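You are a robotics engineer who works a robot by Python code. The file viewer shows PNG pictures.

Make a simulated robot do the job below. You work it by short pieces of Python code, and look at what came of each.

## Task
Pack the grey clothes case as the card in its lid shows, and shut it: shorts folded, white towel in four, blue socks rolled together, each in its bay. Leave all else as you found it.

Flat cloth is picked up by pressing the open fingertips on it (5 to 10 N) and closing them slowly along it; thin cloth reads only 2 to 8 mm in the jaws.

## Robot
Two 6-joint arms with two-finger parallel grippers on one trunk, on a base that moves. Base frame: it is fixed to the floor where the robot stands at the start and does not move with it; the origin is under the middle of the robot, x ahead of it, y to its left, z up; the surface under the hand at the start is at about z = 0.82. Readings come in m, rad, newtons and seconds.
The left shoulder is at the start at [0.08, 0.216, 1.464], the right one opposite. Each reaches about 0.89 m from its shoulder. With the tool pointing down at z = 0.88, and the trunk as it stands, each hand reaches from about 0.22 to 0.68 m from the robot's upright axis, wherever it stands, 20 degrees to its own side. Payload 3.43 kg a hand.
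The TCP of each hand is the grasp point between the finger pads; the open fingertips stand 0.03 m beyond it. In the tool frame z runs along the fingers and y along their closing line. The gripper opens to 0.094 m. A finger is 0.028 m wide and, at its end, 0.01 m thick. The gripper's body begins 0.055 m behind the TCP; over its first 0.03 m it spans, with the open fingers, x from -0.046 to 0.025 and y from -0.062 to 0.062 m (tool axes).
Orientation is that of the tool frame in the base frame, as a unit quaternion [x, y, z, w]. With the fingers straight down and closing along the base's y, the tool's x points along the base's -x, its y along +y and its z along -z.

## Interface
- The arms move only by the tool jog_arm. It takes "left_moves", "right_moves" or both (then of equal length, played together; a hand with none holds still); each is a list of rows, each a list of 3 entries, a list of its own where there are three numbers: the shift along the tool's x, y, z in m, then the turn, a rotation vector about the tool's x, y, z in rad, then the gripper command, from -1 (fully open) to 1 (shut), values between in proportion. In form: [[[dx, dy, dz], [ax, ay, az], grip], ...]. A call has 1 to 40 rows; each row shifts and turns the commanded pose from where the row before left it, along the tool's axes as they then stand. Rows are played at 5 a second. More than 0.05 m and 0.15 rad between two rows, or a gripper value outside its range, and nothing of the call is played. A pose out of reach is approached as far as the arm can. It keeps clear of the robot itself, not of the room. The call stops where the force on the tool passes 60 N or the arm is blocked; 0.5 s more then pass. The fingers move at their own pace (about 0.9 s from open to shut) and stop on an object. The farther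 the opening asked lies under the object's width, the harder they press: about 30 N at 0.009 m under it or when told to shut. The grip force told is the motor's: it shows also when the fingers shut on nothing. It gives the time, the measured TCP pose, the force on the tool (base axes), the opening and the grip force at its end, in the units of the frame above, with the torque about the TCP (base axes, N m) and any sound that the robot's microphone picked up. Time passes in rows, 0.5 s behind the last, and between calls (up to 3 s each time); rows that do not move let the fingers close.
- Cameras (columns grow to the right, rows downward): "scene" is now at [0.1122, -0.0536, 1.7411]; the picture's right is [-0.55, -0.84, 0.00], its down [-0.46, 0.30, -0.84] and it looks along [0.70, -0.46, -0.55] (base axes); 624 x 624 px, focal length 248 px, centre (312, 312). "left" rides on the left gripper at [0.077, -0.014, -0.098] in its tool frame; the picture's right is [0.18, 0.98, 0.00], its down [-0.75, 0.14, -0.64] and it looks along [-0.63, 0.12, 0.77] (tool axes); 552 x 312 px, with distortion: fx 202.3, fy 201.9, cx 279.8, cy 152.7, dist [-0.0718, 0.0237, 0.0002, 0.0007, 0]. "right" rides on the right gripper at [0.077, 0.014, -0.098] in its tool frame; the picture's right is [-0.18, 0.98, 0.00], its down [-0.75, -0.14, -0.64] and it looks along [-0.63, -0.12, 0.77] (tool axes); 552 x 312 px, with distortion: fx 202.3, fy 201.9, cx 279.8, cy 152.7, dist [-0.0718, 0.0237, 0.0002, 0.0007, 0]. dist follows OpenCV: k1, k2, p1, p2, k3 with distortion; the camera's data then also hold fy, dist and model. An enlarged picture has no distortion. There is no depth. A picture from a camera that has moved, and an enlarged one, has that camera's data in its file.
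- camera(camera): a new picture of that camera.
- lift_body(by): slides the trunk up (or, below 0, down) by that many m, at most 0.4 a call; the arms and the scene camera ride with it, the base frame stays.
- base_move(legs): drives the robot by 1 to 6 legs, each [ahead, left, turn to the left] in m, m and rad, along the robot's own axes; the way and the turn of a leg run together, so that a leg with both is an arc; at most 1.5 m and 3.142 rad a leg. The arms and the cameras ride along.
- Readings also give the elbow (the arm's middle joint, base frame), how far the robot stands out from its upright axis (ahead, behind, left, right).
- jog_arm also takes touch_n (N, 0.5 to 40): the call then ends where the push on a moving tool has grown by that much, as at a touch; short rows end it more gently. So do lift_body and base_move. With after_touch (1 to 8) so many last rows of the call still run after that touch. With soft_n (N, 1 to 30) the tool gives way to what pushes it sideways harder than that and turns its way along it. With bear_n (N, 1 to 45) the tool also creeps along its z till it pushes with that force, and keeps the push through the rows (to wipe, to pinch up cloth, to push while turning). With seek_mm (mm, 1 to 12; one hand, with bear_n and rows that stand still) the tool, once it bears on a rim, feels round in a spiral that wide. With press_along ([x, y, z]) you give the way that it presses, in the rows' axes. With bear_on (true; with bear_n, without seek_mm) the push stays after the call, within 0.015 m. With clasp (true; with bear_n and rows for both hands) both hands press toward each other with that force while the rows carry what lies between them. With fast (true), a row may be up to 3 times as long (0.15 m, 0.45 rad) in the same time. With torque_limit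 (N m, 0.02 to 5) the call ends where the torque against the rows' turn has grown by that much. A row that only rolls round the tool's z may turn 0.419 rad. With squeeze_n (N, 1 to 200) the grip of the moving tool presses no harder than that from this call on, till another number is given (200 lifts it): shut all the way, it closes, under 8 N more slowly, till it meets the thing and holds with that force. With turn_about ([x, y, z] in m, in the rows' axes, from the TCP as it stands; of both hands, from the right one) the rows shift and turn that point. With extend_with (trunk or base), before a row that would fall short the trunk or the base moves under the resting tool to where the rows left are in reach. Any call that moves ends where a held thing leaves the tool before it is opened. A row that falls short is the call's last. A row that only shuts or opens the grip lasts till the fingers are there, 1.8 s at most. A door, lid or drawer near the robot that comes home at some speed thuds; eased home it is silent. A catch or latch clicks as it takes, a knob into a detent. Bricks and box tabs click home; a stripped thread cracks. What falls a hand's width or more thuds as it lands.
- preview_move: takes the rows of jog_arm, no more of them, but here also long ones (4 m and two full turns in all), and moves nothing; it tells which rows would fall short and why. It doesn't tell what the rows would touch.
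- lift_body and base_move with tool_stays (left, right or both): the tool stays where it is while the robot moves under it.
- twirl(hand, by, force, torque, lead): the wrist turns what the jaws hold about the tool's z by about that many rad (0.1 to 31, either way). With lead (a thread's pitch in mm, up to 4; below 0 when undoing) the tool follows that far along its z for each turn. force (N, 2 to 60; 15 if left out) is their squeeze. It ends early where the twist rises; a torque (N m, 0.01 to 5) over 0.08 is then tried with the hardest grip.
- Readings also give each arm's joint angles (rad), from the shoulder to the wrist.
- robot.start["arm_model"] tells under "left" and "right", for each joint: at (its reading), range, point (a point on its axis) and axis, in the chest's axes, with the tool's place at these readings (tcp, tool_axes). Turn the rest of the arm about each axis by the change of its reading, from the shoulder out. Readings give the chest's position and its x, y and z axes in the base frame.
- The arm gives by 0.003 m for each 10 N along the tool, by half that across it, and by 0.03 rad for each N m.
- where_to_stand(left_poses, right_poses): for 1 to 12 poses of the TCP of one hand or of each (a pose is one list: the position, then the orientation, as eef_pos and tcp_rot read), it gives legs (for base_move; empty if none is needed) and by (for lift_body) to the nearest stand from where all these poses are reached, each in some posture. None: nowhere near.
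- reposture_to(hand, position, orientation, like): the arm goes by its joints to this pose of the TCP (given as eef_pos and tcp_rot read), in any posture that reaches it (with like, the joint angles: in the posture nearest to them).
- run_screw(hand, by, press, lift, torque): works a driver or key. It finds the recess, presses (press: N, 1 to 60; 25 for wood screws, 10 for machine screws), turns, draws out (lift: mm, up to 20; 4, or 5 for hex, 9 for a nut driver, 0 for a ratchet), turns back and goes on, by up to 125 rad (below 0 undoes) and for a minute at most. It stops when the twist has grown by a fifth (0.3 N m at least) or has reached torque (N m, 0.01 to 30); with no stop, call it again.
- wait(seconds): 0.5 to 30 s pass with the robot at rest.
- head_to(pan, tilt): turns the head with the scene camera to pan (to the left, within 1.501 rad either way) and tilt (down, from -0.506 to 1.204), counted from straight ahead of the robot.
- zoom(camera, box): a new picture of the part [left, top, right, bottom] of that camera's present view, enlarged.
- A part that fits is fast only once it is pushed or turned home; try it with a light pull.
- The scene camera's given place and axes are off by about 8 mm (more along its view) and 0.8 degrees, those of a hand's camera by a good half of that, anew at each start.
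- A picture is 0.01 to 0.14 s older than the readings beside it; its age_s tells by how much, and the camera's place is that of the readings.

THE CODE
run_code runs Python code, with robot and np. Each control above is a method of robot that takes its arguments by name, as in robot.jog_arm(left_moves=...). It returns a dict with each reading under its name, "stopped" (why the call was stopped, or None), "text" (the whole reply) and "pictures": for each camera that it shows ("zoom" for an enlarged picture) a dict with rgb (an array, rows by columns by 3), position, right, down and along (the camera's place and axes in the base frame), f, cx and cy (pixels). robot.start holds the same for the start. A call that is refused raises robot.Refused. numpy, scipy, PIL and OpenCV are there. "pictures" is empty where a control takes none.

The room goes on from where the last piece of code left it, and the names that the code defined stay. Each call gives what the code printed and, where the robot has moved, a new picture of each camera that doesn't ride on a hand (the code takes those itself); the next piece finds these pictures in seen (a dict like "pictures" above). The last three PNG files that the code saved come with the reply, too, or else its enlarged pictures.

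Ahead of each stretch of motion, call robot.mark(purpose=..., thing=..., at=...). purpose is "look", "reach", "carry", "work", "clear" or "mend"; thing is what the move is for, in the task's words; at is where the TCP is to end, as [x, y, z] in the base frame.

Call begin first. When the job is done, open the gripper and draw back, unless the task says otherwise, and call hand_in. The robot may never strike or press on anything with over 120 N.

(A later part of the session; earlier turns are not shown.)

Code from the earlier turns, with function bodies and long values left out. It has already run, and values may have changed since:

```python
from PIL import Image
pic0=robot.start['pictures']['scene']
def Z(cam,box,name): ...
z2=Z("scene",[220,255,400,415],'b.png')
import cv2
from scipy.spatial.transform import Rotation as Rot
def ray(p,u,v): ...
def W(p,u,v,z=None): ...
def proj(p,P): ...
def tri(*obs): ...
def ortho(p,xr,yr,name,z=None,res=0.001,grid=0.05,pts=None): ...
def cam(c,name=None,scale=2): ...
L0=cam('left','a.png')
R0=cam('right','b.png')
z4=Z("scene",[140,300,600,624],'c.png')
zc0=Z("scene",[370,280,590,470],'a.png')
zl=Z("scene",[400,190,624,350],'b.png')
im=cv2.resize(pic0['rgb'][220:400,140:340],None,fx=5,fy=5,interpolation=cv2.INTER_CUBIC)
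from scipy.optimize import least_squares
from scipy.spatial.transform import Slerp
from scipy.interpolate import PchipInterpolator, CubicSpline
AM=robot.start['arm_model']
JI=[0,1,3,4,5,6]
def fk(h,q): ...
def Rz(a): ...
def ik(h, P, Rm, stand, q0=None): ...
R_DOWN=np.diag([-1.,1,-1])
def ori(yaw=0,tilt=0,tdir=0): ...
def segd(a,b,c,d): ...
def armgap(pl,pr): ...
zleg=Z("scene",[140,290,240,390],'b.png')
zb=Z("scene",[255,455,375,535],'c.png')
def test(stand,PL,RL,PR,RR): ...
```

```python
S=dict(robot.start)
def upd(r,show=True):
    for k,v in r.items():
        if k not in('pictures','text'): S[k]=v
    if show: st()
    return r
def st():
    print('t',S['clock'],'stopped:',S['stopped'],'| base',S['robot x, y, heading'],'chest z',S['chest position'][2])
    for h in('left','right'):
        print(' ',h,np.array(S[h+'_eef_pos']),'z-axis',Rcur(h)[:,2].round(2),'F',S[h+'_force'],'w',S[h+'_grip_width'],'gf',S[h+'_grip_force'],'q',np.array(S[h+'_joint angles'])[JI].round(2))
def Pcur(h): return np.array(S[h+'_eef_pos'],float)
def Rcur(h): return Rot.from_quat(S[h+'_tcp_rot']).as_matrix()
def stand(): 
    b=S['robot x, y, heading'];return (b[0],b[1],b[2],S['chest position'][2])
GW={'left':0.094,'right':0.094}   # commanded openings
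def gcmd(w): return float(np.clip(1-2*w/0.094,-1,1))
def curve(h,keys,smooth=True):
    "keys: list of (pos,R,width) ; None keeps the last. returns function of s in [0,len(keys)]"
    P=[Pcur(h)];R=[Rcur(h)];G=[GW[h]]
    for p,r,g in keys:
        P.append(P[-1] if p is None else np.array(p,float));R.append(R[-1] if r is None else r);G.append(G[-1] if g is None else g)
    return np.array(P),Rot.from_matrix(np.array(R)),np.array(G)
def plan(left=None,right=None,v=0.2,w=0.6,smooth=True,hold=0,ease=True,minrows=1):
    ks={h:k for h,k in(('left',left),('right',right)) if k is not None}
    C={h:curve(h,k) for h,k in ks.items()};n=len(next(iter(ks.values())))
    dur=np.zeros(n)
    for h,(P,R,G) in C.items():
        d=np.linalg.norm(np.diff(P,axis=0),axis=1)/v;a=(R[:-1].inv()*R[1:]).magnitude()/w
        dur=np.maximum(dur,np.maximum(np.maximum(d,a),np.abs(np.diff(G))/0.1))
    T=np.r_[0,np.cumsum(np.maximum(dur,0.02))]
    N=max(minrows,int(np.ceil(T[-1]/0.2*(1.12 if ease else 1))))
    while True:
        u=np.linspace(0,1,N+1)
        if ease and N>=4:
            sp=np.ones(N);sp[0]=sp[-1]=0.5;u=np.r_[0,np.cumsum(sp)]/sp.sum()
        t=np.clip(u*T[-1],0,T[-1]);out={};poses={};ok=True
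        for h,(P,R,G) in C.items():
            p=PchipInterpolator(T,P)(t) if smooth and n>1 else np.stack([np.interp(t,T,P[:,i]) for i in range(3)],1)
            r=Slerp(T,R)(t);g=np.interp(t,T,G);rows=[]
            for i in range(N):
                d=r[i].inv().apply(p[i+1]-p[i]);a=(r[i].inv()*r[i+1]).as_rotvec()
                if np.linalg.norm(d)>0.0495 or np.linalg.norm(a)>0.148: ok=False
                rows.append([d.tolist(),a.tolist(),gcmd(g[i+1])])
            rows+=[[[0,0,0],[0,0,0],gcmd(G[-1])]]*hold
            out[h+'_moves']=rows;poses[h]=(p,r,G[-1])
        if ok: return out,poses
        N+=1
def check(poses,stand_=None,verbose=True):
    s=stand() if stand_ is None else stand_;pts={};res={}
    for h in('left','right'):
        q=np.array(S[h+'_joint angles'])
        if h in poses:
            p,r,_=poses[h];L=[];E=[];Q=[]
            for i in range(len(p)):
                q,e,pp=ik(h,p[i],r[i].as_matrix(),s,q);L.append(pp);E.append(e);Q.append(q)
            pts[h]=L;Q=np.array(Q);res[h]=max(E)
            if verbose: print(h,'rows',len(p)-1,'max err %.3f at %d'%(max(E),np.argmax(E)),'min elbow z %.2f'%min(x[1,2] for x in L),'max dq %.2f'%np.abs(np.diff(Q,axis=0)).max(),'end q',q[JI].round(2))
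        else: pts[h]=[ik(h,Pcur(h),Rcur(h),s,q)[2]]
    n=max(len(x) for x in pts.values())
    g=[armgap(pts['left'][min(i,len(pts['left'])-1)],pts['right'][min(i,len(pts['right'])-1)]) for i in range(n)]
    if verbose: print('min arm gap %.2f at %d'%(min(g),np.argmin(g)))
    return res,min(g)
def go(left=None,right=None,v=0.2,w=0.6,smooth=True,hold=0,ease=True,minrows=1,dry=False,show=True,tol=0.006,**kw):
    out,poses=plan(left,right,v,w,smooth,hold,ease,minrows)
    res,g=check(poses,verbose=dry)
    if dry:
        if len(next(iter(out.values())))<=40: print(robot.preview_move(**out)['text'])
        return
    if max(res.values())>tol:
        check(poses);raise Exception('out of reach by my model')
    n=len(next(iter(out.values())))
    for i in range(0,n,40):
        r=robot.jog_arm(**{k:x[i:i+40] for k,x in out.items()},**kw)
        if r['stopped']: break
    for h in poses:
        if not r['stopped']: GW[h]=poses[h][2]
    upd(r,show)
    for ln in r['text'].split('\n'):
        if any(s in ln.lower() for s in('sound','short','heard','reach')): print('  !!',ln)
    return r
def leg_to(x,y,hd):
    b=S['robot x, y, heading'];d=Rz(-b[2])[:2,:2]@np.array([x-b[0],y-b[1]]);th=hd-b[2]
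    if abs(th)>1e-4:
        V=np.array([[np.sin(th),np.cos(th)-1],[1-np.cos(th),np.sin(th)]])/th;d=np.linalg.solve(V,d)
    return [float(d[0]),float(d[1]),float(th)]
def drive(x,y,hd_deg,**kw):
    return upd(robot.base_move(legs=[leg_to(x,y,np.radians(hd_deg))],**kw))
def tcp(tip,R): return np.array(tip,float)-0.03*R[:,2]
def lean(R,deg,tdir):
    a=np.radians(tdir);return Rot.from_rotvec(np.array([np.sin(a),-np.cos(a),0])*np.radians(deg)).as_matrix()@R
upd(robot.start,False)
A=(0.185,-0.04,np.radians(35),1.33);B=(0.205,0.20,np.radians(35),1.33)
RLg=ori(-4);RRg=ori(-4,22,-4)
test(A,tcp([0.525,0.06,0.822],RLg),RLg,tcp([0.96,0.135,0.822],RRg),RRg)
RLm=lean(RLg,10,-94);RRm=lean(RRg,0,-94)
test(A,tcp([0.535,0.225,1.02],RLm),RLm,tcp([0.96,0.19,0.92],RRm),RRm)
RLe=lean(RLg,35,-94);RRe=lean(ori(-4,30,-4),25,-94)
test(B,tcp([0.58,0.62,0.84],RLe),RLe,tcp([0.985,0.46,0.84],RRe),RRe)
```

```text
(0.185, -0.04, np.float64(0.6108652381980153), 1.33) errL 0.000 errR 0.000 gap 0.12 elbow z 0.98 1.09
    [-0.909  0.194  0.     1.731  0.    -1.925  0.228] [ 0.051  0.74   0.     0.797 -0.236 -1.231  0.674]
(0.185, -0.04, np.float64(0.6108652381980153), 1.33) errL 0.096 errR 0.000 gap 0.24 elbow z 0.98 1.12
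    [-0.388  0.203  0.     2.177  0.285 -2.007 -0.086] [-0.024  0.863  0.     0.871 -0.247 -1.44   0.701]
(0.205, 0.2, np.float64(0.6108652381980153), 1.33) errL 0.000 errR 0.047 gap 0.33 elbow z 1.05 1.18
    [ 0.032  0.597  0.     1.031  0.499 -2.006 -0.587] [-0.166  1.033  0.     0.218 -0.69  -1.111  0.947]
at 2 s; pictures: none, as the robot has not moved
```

```python
FO=np.array([0.508,0.345]);FU=np.array([0.997,-0.077]);FV=np.array([0.077,0.997])
def F(u,v,z): return np.r_[FO+u*FU+v*FV,z]
def ride(P,R,A,B):
    D=Rz(B[2]-A[2]);a=np.array([A[0],A[1],0]);b=np.array([B[0],B[1],0])
    return D@(P-a)+b,D@R
def evalfold(A,B,tR,tL,verbose=False):
    out=[]
    uH,uW=0.035,0.46
    RLg=ori(-4);RRg=ori(-4,tR,-4)
    seq=[(A,F(uH,-0.285,0.822),RLg,F(uW,-0.175,0.822),RRg)]
    # symmetric ride
    pH,_=ride(F(uH,0,0),np.eye(3),A,B);pW,_=ride(F(uW,0,0),np.eye(3),A,B)
    dH=pH-F(uH,0,0);dW=pW-F(uW,0,0)
    RLm=ori(-4,tL,-4);RRm=RRg
    a=(A,F(uH,0,1.0)-dH/2,RLm,F(uW,0,0.91)-dW/2,RRm);seq.append(a)
    pl,rl=ride(a[1],a[2],A,B);pr,rr=ride(a[3],a[4],A,B);seq.append((B,pl,rl,pr,rr))
    seq.append((B,F(uH,0.275,0.84),lean(ori(-4,10,-4),25,-94),F(uW,0.165,0.84),lean(RRg,20,-94)))
    for s,pl,rl,pr,rr in seq:
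        ql,el,a_=ik('left',tcp(pl,rl),rl,s);qr,er,b_=ik('right',tcp(pr,rr),rr,s)
        out.append((el,er,armgap(a_,b_),ql[5],qr[3]))
    return np.array(out),dH,dW
for A_,B_ in [((0.19,-0.08,35),(0.20,0.20,31)),((0.19,-0.08,30),(0.21,0.20,27)),((0.19,-0.06,35),(0.21,0.2,33))]:
  for cz in (1.33,1.38):
    A=(A_[0],A_[1],np.radians(A_[2]),cz);B=(B_[0],B_[1],np.radians(B_[2]),cz)
    o,dH,dW=evalfold(A,B,35,25);print(A_,B_,cz,dH,dW);print(o)
```

```text
(0.19, -0.08, 35) (0.2, 0.2, 31) 1.33 [0.039 0.254 0.   ] [0.035 0.225 0.   ]
[[ 0.     0.     0.12  -1.94   0.875]
 [ 0.013  0.     0.231 -2.007  0.899]
 [ 0.013  0.     0.231 -2.007  0.899]
 [ 0.     0.048  0.328 -1.961  0.218]]
(0.19, -0.08, 35) (0.2, 0.2, 31) 1.38 [0.039 0.254 0.   ] [0.035 0.225 0.   ]
[[ 0.     0.     0.138 -1.788  0.572]
 [ 0.     0.     0.242 -1.919  0.702]
 [ 0.     0.     0.242 -1.919  0.702]
 [ 0.     0.066  0.333 -1.825  0.218]]
(0.19, -0.08, 30) (0.21, 0.2, 27) 1.33 [0.042 0.261 0.   ] [0.039 0.239 0.   ]
[[ 0.     0.     0.125 -1.953  0.696]
 [ 0.015  0.     0.237 -2.007  0.778]
 [ 0.015  0.     0.237 -2.007  0.778]
 [ 0.     0.055  0.329 -1.999  0.218]]
(0.19, -0.08, 30) (0.21, 0.2, 27) 1.38 [0.042 0.261 0.   ] [0.039 0.239 0.   ]
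[[ 0.     0.005  0.168 -1.799  0.218]
 [ 0.     0.     0.25  -1.927  0.516]
 [ 0.     0.     0.25  -1.927  0.516]
 [ 0.     0.073  0.335 -1.864  0.218]]
(0.19, -0.06, 35) (0.21, 0.2, 33) 1.33 [0.034 0.247 0.   ] [0.032 0.233 0.   ]
[[ 0.     0.     0.112 -1.936  0.967]
 [ 0.012  0.     0.225 -2.007  1.015]
 [ 0.012  0.     0.225 -2.007  1.015]
 [ 0.     0.038  0.328 -1.964  0.218]]
(0.19, -0.06, 35) (0.21, 0.2, 33) 1.38 [0.034 0.247 0.   ] [0.032 0.233 0.   ]
[[ 0.     0.     0.123 -1.784  0.716]
 [ 0.     0.     0.235 -1.915  0.849]
 [ 0.     0.     0.235 -1.915  0.849]
 [ 0.     0.056  0.332 -1.828  0.218]]
at 2 s; pictures: none, as the robot has not moved
```

```python
RLg=ori(-4);RRg=ori(-4,35,-4)
robot.mark(purpose="reach",thing="shorts",at=tcp(F(0.035,-0.285,0.822),RLg).tolist())
drive(0.19,-0.08,35)
hl=tcp(F(0.035,-0.285,0.822+0.134+0.05),RLg);hr=tcp(F(0.46,-0.175,0.822+0.134+0.05),RRg)
go(left=[(hl,RLg,0.05)],right=[(hr,RRg,0.05)],dry=True)
```

```text
t 4.0 stopped: None | base [0.1921, -0.0787, 0.61] chest z 1.4642
  left [0.586 0.272 1.001] z-axis [ 0.  0. -1.] F [1.1, 0.2, 0.4] w 0.0941 gf 0.0 q [-0.33  0.36  1.54  0.   -1.9   0.33]
  right [ 0.647 -0.117  0.999] z-axis [ 0.01 -0.   -1.  ] F [3.3, 3.2, -0.8] w 0.0941 gf 0.1 q [ 0.27 -0.15  2.16 -0.   -2.01 -0.26]
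left rows 11 max err 0.016 at 11 min elbow z 1.11 max dq 0.06 end q [-0.83  0.15  1.93  0.   -2.01  0.15]
right rows 11 max err 0.001 at 0 min elbow z 1.10 max dq 0.18 end q [-0.07  0.63  1.07 -0.42 -1.26  0.79]
min arm gap 0.13 at 11
left hand would fall short: row 7, 8, 9, 11 (row 7: joint 5 at its end (1 is at the shoulder); short by 0.023 m and 0.07 rad; no clear posture reaches the last pose from here; it does with the base 0.0 m ahead and 0.1 to the left; it does with the tool turned by [0.175, -0.192, 0.0] rad about the base axes; with extend_with the robot looks for a place from which the rows are in reach)
at 4 s; pictures: scene
```

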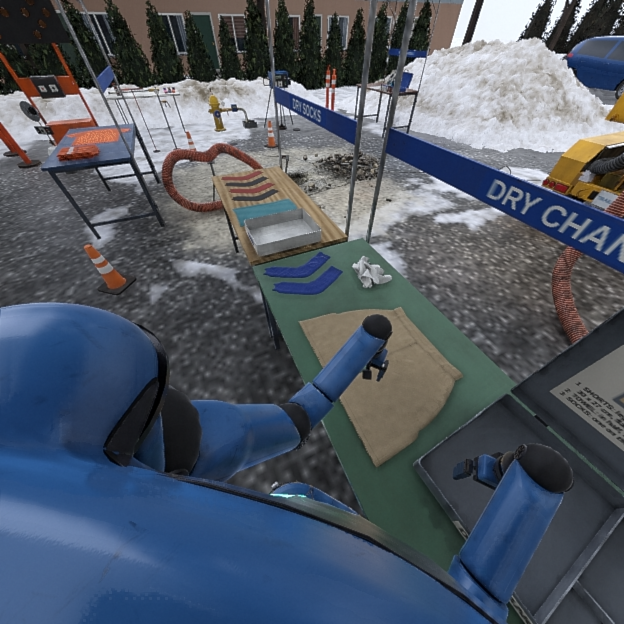

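```python
pic2=seen['scene']
z5=Z("scene",[290,295,480,485],'x.png')
L1=cam('left');R1=cam('right')
a=ortho(z5,(0.4,1.1),(-0.05,0.72),'a.png',z=0.825)
b=ortho(L1,(0.4,1.1),(-0.05,0.72),'b.png',z=0.825)
ztw=Z("scene",[340,245,400,305],'c.png')
```

```text
at 4 s; pictures: a.png, b.png, c.png
```

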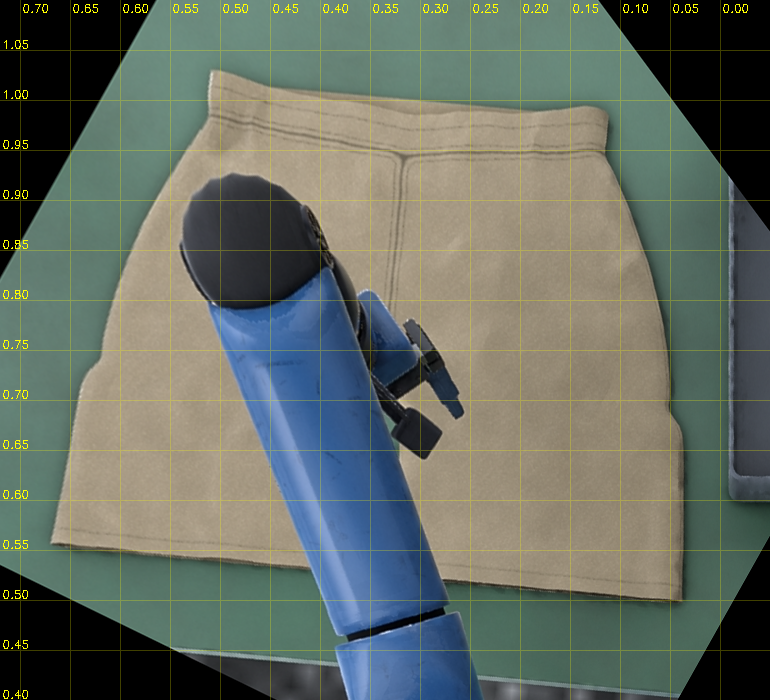

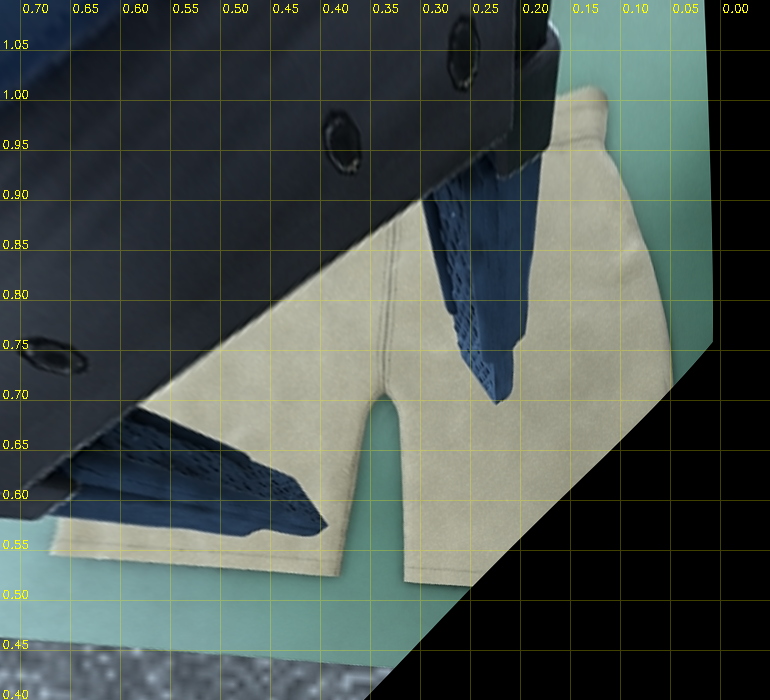

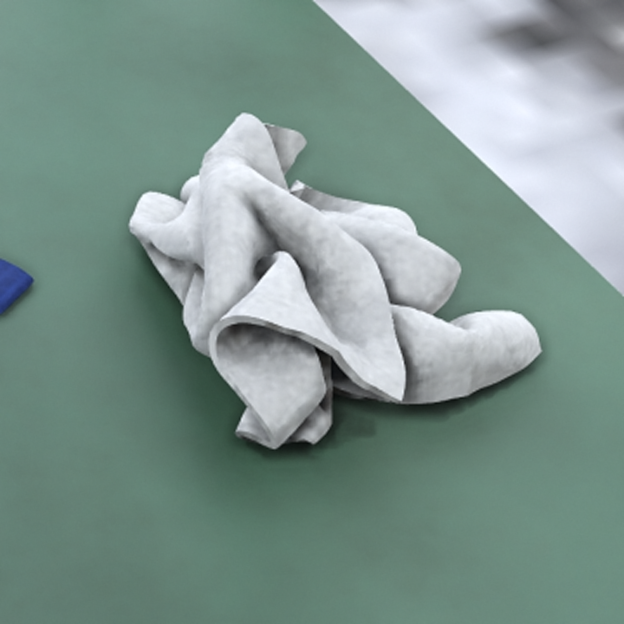

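```python
RLg=ori(-4,14,-4);RRg=ori(-4,35,-4)
hl=tcp(F(0.035,-0.285,0.822+0.124+0.045),RLg);hr=tcp(F(0.455,-0.175,0.822+0.124+0.055),RRg)
out,poses=plan(left=[(hl,RLg,0.055)],right=[(hr,RRg,0.055)]);check(poses)
t=robot.preview_move(**out)['text'];print(t)
if 'fall short' not in t or 'no row' in t.lower():
    go(left=[(hl,RLg,0.055)],right=[(hr,RRg,0.055)])
```

```text
left rows 11 max err 0.000 at 10 min elbow z 1.10 max dq 0.07 end q [-0.85  0.02  2.04 -0.04 -1.82  0.16]
right rows 11 max err 0.001 at 0 min elbow z 1.10 max dq 0.18 end q [-0.08  0.62  1.08 -0.43 -1.26  0.8 ]
min arm gap 0.15 at 11
every row is in reach
t 7.8 stopped: None | base [0.1908, -0.0806, 0.602] chest z 1.4642
  left [0.516 0.059 1.02 ] z-axis [ 0.24 -0.02 -0.97] F [-1.2, -1.7, -0.8] w 0.0541 gf 0.0 q [-0.84  0.02  2.04 -0.04 -1.82  0.15]
  right [0.933 0.137 1.024] z-axis [ 0.57 -0.04 -0.82] F [2.8, 2.0, -0.6] w 0.0538 gf 0.1 q [-0.08  0.63  1.05 -0.43 -1.25  0.8 ]
at 8 s; pictures: scene
```

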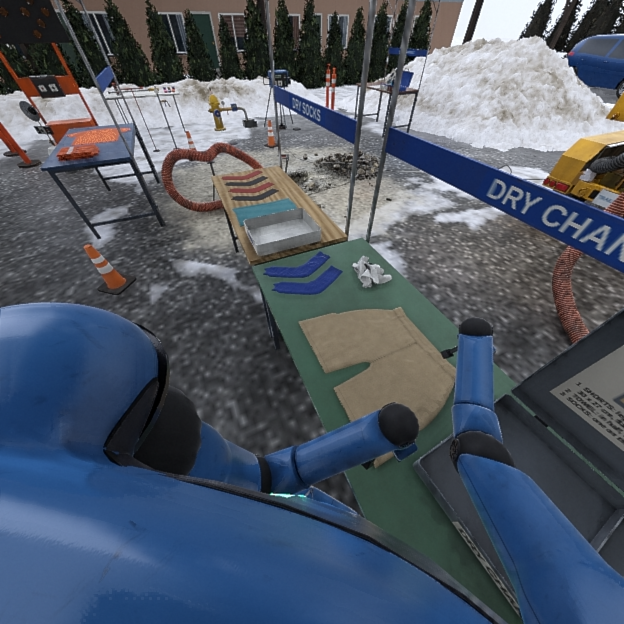

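```python
upd(robot.lift_body(by=-0.124))
upd(robot.head_to(pan=-0.15,tilt=0.85),False)
def hand(c,name,pts=(),scale=2):
    p=robot.camera(camera=c)['pictures'][c]
    im=cv2.resize(p['rgb'],None,fx=scale,fy=scale,interpolation=cv2.INTER_CUBIC)
    for q in pts:
        u,v=proj(p,q)*scale
        if abs(u)<5000 and abs(v)<5000: cv2.circle(im,(int(u),int(v)),4,(255,0,0),1)
    Image.fromarray(im).save(name);return p
def tips(h,w=None,P=None,R=None):
    P=Pcur(h) if P is None else P;R=Rcur(h) if R is None else R;w=S[h+'_grip_width'] if w is None else w
    return [P+0.03*R[:,2]+s*w/2*R[:,1] for s in(-1,1)]
def below(pts,z=0.825): return [np.r_[p[:2],z] for p in pts]
L2=hand('left','a.png',tips('left')+below(tips('left')));R2=hand('right','b.png',tips('right')+below(tips('right')))
```

```text
t 9.8 stopped: None | base [0.1908, -0.0806, 0.602] chest z 1.3396
  left [0.516 0.059 0.896] z-axis [ 0.24 -0.02 -0.97] F [-3.1, -0.4, 1.9] w 0.0541 gf 0.0 q [-0.84  0.02  2.04 -0.04 -1.82  0.15]
  right [0.933 0.137 0.9  ] z-axis [ 0.57 -0.04 -0.82] F [0.4, 1.3, 0.2] w 0.0538 gf 0.0 q [-0.08  0.64  1.05 -0.43 -1.24  0.8 ]
at 11 s; pictures: scene, a.png, b.png
```

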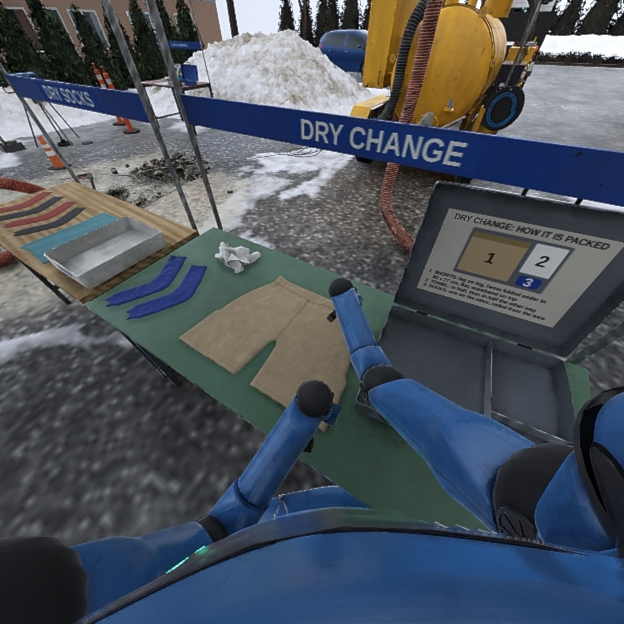

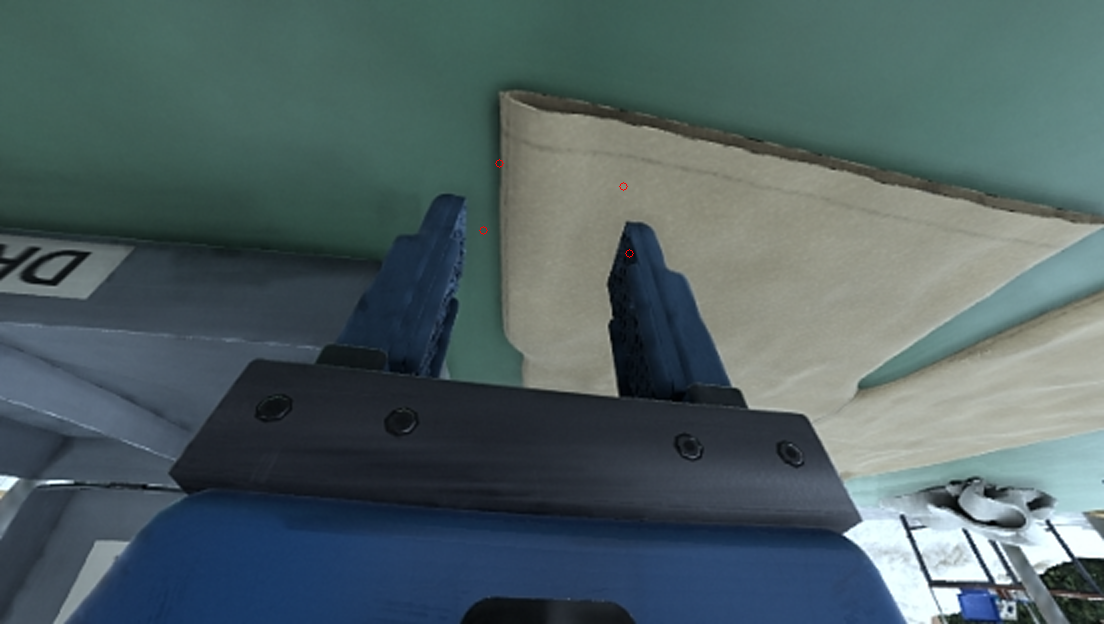

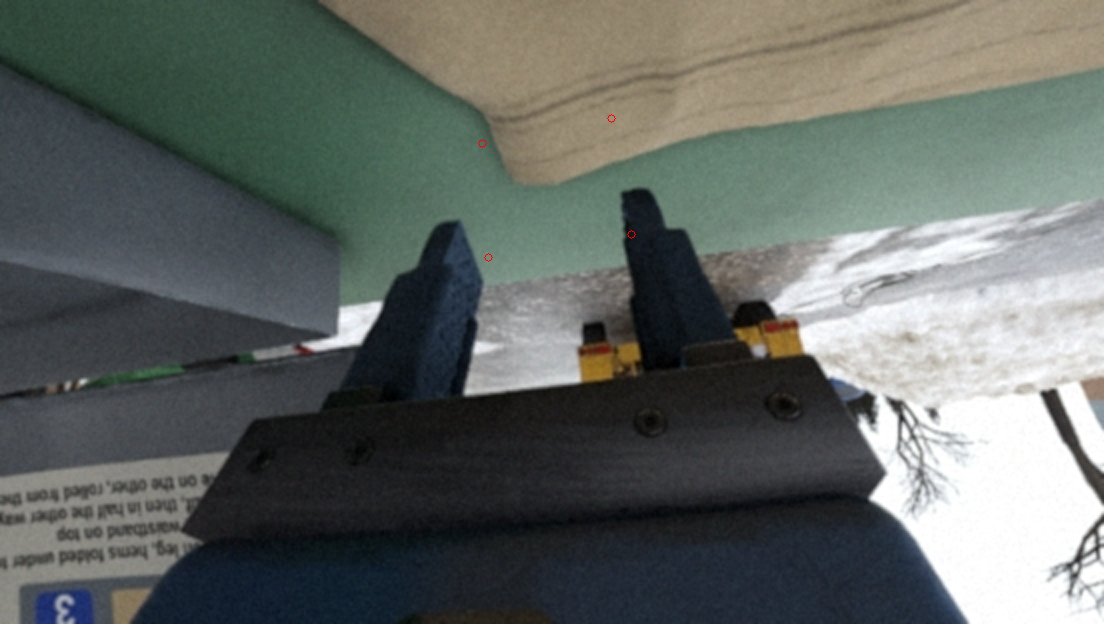

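```python
pl=Pcur('left');pr=Pcur('right')
go(left=[(pl+[0,0.002,-0.028],None,None)],right=[(pr+[0.003,0.006,-0.03],None,None)],v=0.08,show=False)
def press(hands,n=7,rows=5,show=True,**kw):
    d=np.mean([Rcur(h).T@np.array([0,0,-1.]) for h in hands],0);d/=np.linalg.norm(d)
    r=robot.jog_arm(**{h+'_moves':[[[0,0,0],[0,0,0],gcmd(GW[h])]]*rows for h in hands},bear_n=n,press_along=d.tolist(),**kw)
    return upd(r,show)
st()
r=press(['left','right'],8,8)
print(r['text'][:600])
print(tips('left'),tips('right'))
L3=hand('left','a.png');R3=hand('right','b.png')
```

```text
t 12.5 stopped: None | base [0.1908, -0.0806, 0.602] chest z 1.3396
  left [0.515 0.062 0.867] z-axis [ 0.24 -0.02 -0.97] F [-1.1, -0.5, 0.3] w 0.0541 gf 0.0 q [-0.83 -0.    1.98 -0.04 -1.73  0.15]
  right [0.936 0.142 0.87 ] z-axis [ 0.57 -0.04 -0.82] F [-0.6, 2.4, 0.6] w 0.0538 gf 0.1 q [-0.08  0.66  0.9  -0.45 -1.14  0.86]
t 14.4 stopped: None | base [0.1908, -0.0806, 0.602] chest z 1.3397
  left [0.513 0.061 0.855] z-axis [ 0.24 -0.01 -0.97] F [-0.3, 0.7, 6.8] w 0.0541 gf 0.2 q [-0.84 -0.02  1.95 -0.04 -1.69  0.15]
  right [0.939 0.143 0.855] z-axis [ 0.57 -0.03 -0.82] F [-0.3, 0.6, 5.6] w 0.0538 gf 0.0 q [-0.08  0.69  0.81 -0.46 -1.07  0.89]
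clock: 14.4
left_eef_pos: [0.5127, 0.0612, 0.8546]
left_tcp_rot: [0.035, 0.992, -0.003, 0.123]
left_force: [-0.3, 0.7, 6.8]
left_mean force: [-0.61, 0.01, 2.32]
left_torque: [0.28, 0.07, 0.25]
left_grip_width: 0.0541
left_grip_force: 0.2
left_joint angles: [-0.84, -0.021, 0.0, 1.95, -0.042, -1.686, 0.154]
left_elbow: [0.162, 0.136, 0.977]
right_eef_pos: [0.9389, 0.143, 0.8552]
right_tcp_rot: [0.032, 0.953, -0.008, 0.301]
right_force: [-0.3, 0.6, 5.6]
right_mean force: [0.09, 1.52, 2.18]
right_torque: [0.04, 0.1, -0.1]
right_grip_width: 0.0538
right_grip_force: 0.0
right_joint angles: [-0.079, 
[array([0.518, 0.034, 0.825]), array([0.522, 0.088, 0.826])] [array([0.954, 0.115, 0.831]), array([0.958, 0.169, 0.831])]
at 14 s; pictures: scene, a.png, b.png
```

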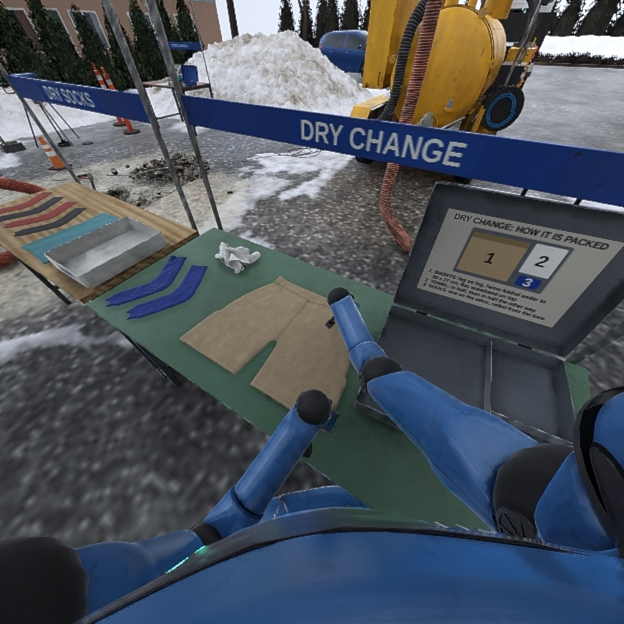

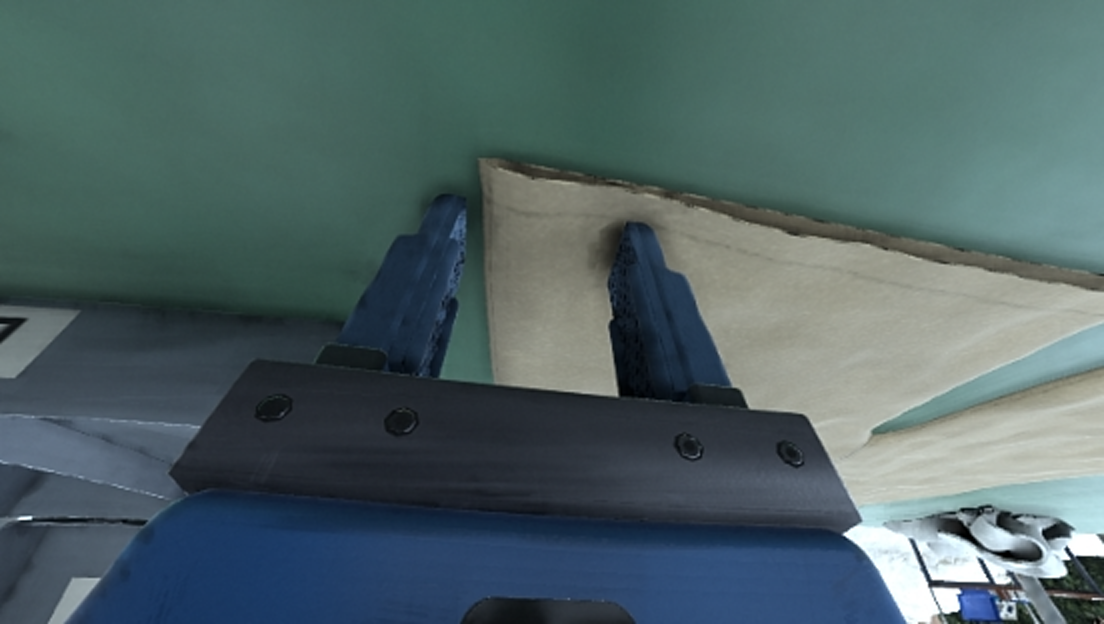

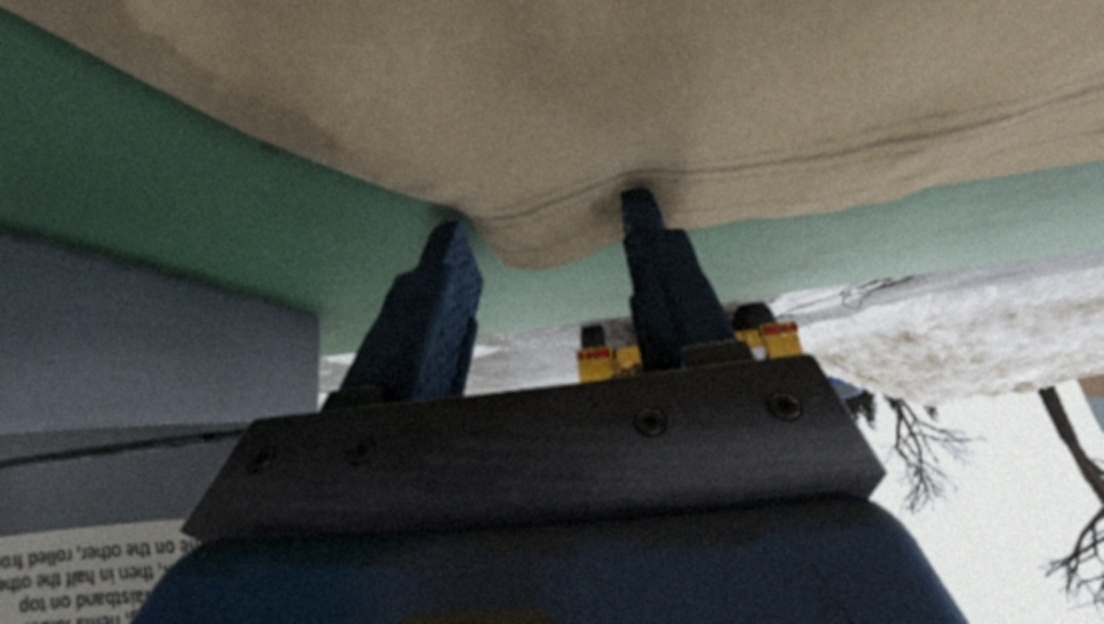

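```python
def pinch(shift,n=7,steps=6,end=0.0,pre=0,show=True,**kw):
    "shift: {hand: base-frame shift of the TCP over the closing}"
    hands=list(shift)
    d=np.mean([Rcur(h).T@np.array([0,0,-1.]) for h in hands],0);d/=np.linalg.norm(d)
    mv={}
    for h in hands:
        ws=np.linspace(GW[h],0.008,steps+1)[1:];ws[-1]=end
        s=(Rcur(h).T@np.array(shift[h],float)/steps).tolist()
        z=[0,0,0]
        mv[h+'_moves']=[[z,z,gcmd(GW[h])]]*pre+[[z if i==0 else s,z,gcmd(w)] for i,w in enumerate(ws)]+[[s,z,gcmd(end)]]+[[z,z,gcmd(end)]]*2
        GW[h]=end
    return upd(robot.jog_arm(**mv,bear_n=n,press_along=d.tolist(),**kw),show)
pinch({'left':np.r_[FV*0.018,0],'right':np.r_[FV*0.018,0]})
L3=hand('left','a.png');R3=hand('right','b.png')
```

```text
t 17.0 stopped: None | base [0.1908, -0.0806, 0.602] chest z 1.3395
  left [0.514 0.079 0.855] z-axis [ 0.25 -0.02 -0.97] F [0.5, -2.8, 4.7] w 0.0106 gf 27.2 q [-0.78 -0.03  1.96 -0.03 -1.68  0.1 ]
  right [0.941 0.161 0.855] z-axis [ 0.57 -0.04 -0.82] F [-0.4, -2.1, 7.4] w 0.0077 gf 9.0 q [-0.1   0.76  0.67 -0.49 -1.03  0.95]
at 17 s; pictures: scene, a.png, b.png
```

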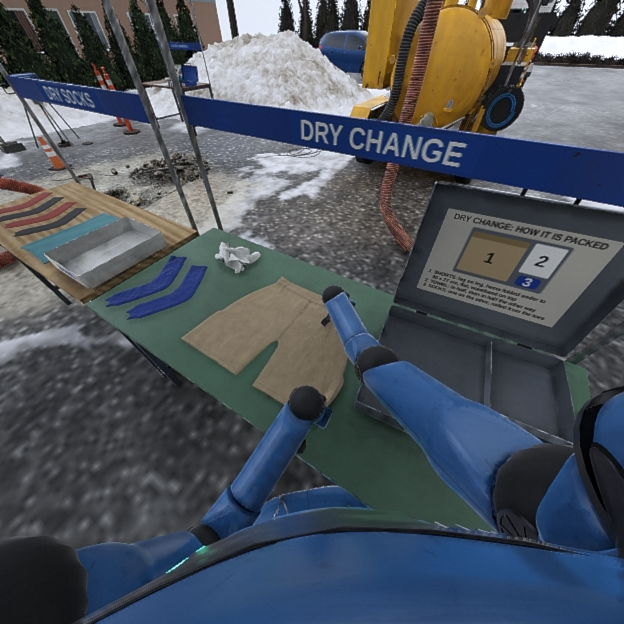

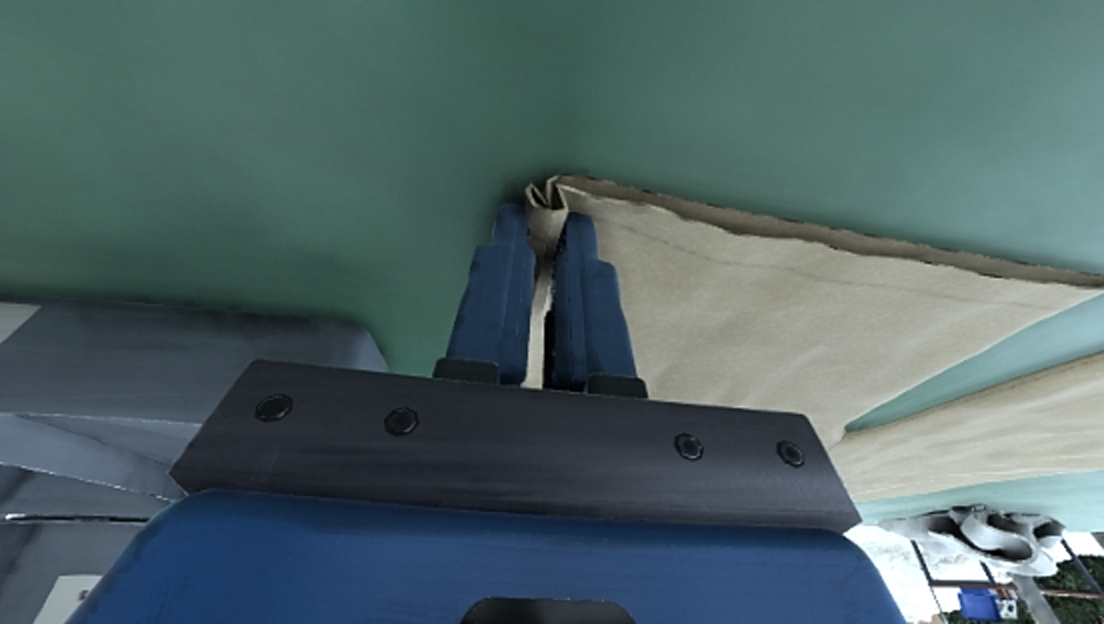

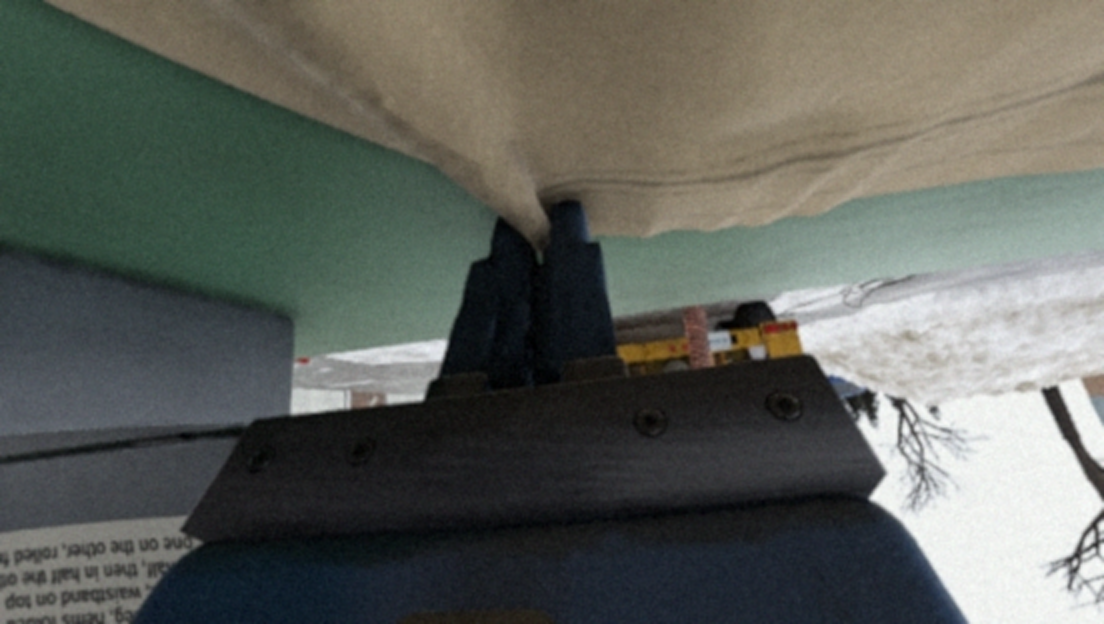

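```python
def tip(h): return Pcur(h)+0.03*Rcur(h)[:,2]
def Fi(P): d=np.array(P[:2])-FO;return np.array([d@FU,d@FV,P[2]])
print(Fi(tip('left')),Fi(tip('right')))
A=stand();B=(0.195,0.20,A[2]-np.radians(3.5),A[3])
uH,uW=Fi(tip('left'))[0],Fi(tip('right'))[0]
dH=ride(F(uH,0,0),np.eye(3),A,B)[0]-F(uH,0,0);dW=ride(F(uW,0,0),np.eye(3),A,B)[0]-F(uW,0,0)
print(dH,dW)
RLm=ori(-2,30,-2);RRm=ori(-2,35,-2);RL1=ori(-3,20,-3)
kl=[(tcp(F(uH-0.003,-0.235,0.91),RL1),RL1,None),(tcp(F(uH,0,1.0)-dH/2,RLm),RLm,None)]
kr=[(tcp(F(uW-0.003,-0.138,0.865),RRm),RRm,None),(tcp(F(uW,0,0.908)-dW/2,RRm),RRm,None)]
robot.mark(purpose="work",thing="shorts",at=F(uH,0.265,0.87).tolist())
go(left=kl,right=kr,v=0.13,dry=True)
go(left=kl,right=kr,v=0.13)
L3=hand('left','a.png');R3=hand('right','b.png')
```

```text
[ 0.034 -0.265  0.826] [ 0.463 -0.15   0.831]
[0.029 0.258 0.   ] [0.027 0.232 0.   ]
left rows 10 max err 0.000 at 8 min elbow z 0.98 max dq 0.08 end q [-0.34  0.05  2.41  0.16 -1.95 -0.2 ]
right rows 10 max err 0.000 at 0 min elbow z 1.10 max dq 0.05 end q [-0.15  0.8   0.85 -0.45 -1.22  0.85]
min arm gap 0.18 at 0
every row is in reach
t 19.9 stopped: None | base [0.1908, -0.0806, 0.602] chest z 1.3396
  left [0.513 0.215 1.023] z-axis [ 0.49 -0.02 -0.87] F [-1.5, -0.8, -1.3] w 0.0102 gf 27.4 q [-0.34  0.06  2.39  0.16 -1.96 -0.21]
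  right [0.939 0.194 0.927] z-axis [ 0.57 -0.02 -0.82] F [1.5, -0.7, -4.2] w 0.0067 gf 6.7 q [-0.14  0.79  0.85 -0.44 -1.22  0.85]
at 20 s; pictures: scene, a.png, b.png
```

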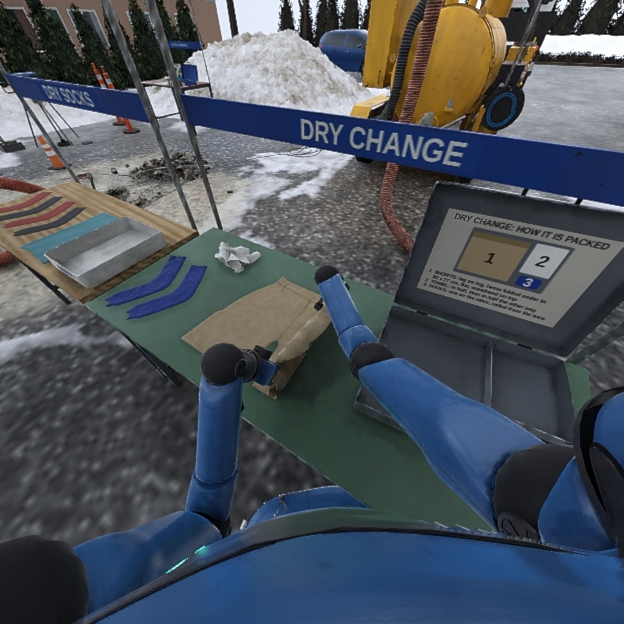

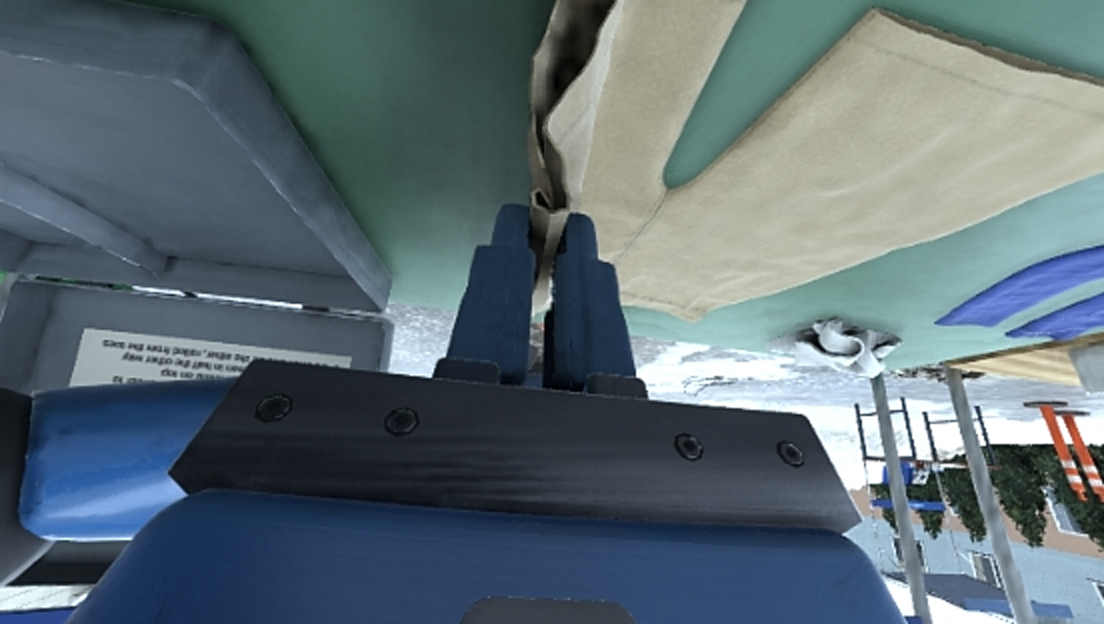

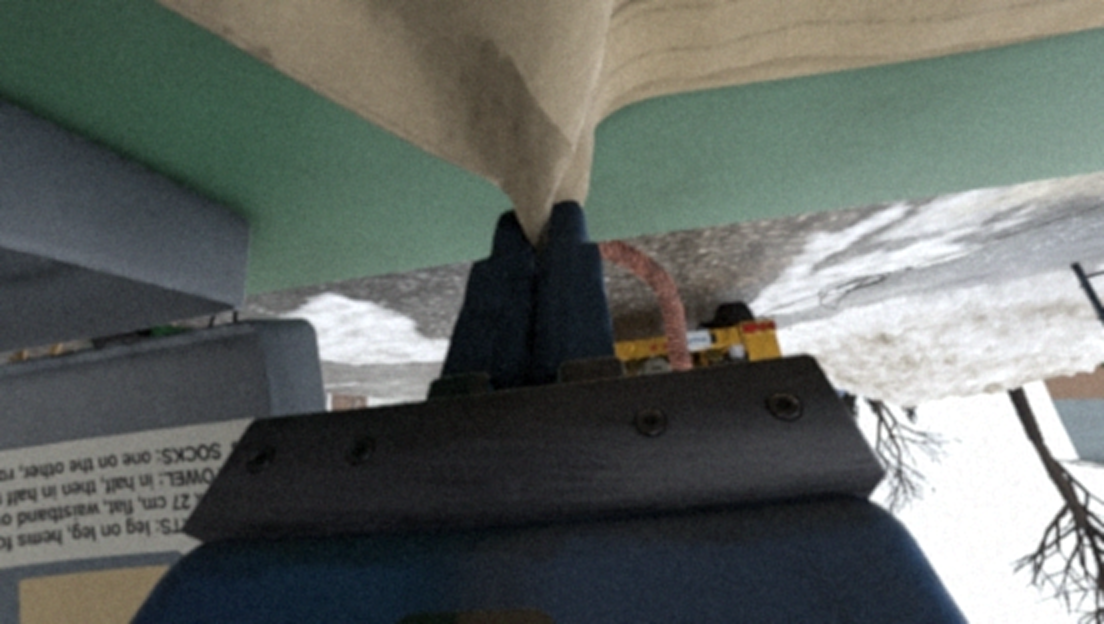

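```python
drive(B[0],B[1],np.degrees(B[2]))
print(Fi(tip('left')),Fi(tip('right')))
L3=hand('left','a.png');R3=hand('right','b.png')
z6=Z("scene",[180,250,400,470],'c.png')
```

```text
t 23.0 stopped: None | base [0.1945, 0.2041, 0.548] chest z 1.3396
  left [0.531 0.478 1.023] z-axis [ 0.49 -0.05 -0.87] F [-2.0, -0.7, -1.4] w 0.0102 gf 27.3 q [-0.34  0.06  2.4   0.16 -1.96 -0.21]
  right [0.956 0.431 0.927] z-axis [ 0.57 -0.05 -0.82] F [-0.3, -0.4, -0.7] w 0.0067 gf 7.0 q [-0.14  0.79  0.85 -0.44 -1.22  0.85]
[0.028 0.134 0.997] [0.457 0.12  0.902]
at 23 s; pictures: scene, a.png, b.png, c.png
```

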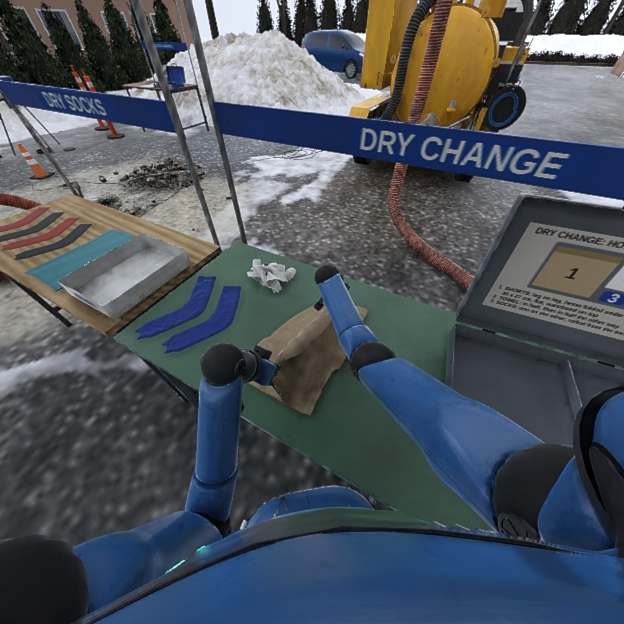

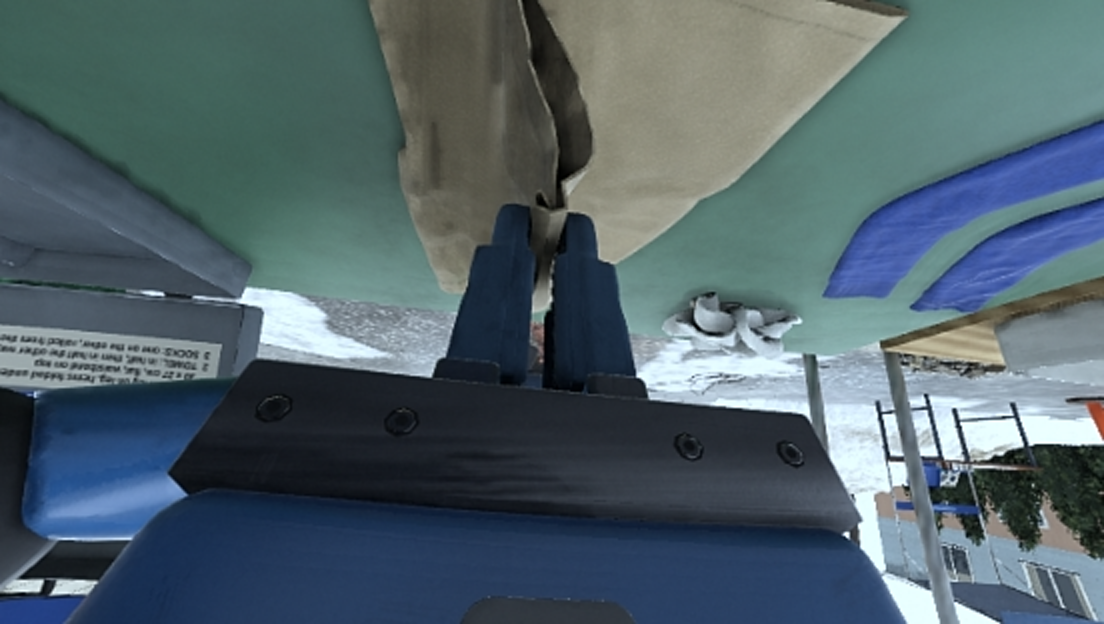

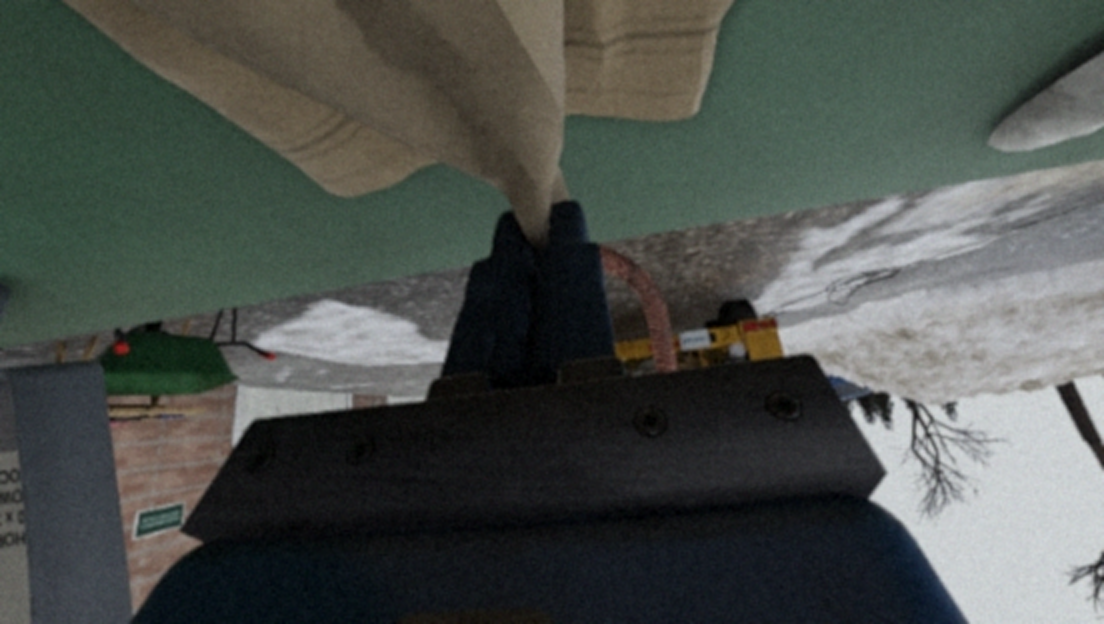

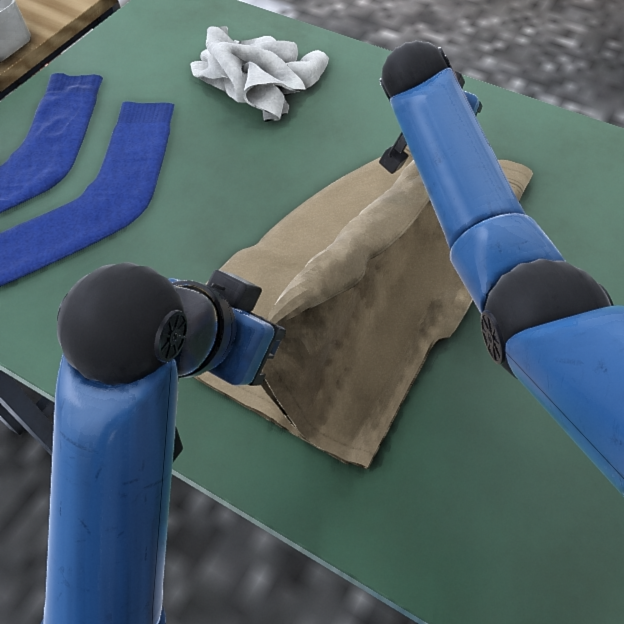

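```python
for nm,q in dict(hemin=(367,467),crotch=(447,338),wfold=(534,175),wfold2=(505,161),HLO=(197,378)).items(): print(nm,Fi(W(z6,*q,0.825)))
print('HLO L',Fi(W(L3,907/2,13/2,0.824)),'WL R',Fi(W(R3,697/2,116/2,0.83)),'wfold R',Fi(W(R3,345/2,196/2,0.83)),'crotch L',Fi(W(L3,400/2,150/2,0.825)))
RLe=lean(ori(-4,14,-4),22,-94);RRe=lean(ori(-4,38,-4),0,-94)
RL1=lean(ori(-4,22,-4),15,-94)
kl=[(tcp(F(0.035,0.225,0.925),RL1),RL1,None),(tcp(F(0.036,0.272,0.848),RLe),RLe,None)]
kr=[(tcp(F(0.463,0.145,0.875),RRe),RRe,None),(tcp(F(0.463,0.16,0.848),RRe),RRe,None)]
go(left=kl,right=kr,v=0.1,dry=True)
```

```text
hemin [0.024 0.015 0.825]
crotch [ 0.203 -0.     0.825]
wfold [ 0.5   -0.009  0.825]
wfold2 [0.507 0.038 0.825]
HLO [0.024 0.237 0.825]
HLO L [0.015 0.313 0.824] WL R [0.493 0.189 0.83 ] wfold R [ 0.498 -0.005  0.83 ] crotch L [ 0.203 -0.005  0.825]
left rows 12 max err 0.000 at 0 min elbow z 0.98 max dq 0.10 end q [ 0.1   0.29  1.57  0.47 -1.89 -0.52]
right rows 12 max err 0.009 at 12 min elbow z 1.11 max dq 0.16 end q [-0.18  1.01  0.22 -0.63 -0.81  1.14]
min arm gap 0.24 at 0
right hand would fall short: row 10, 11 (row 10: the arm is stretched; short by 0.007 m and 0.0 rad; the last pose is in reach with the trunk moved by -0.05 m; with extend_with the robot looks for a place from which the rows are in reach)
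at 23 s; pictures: scene
```

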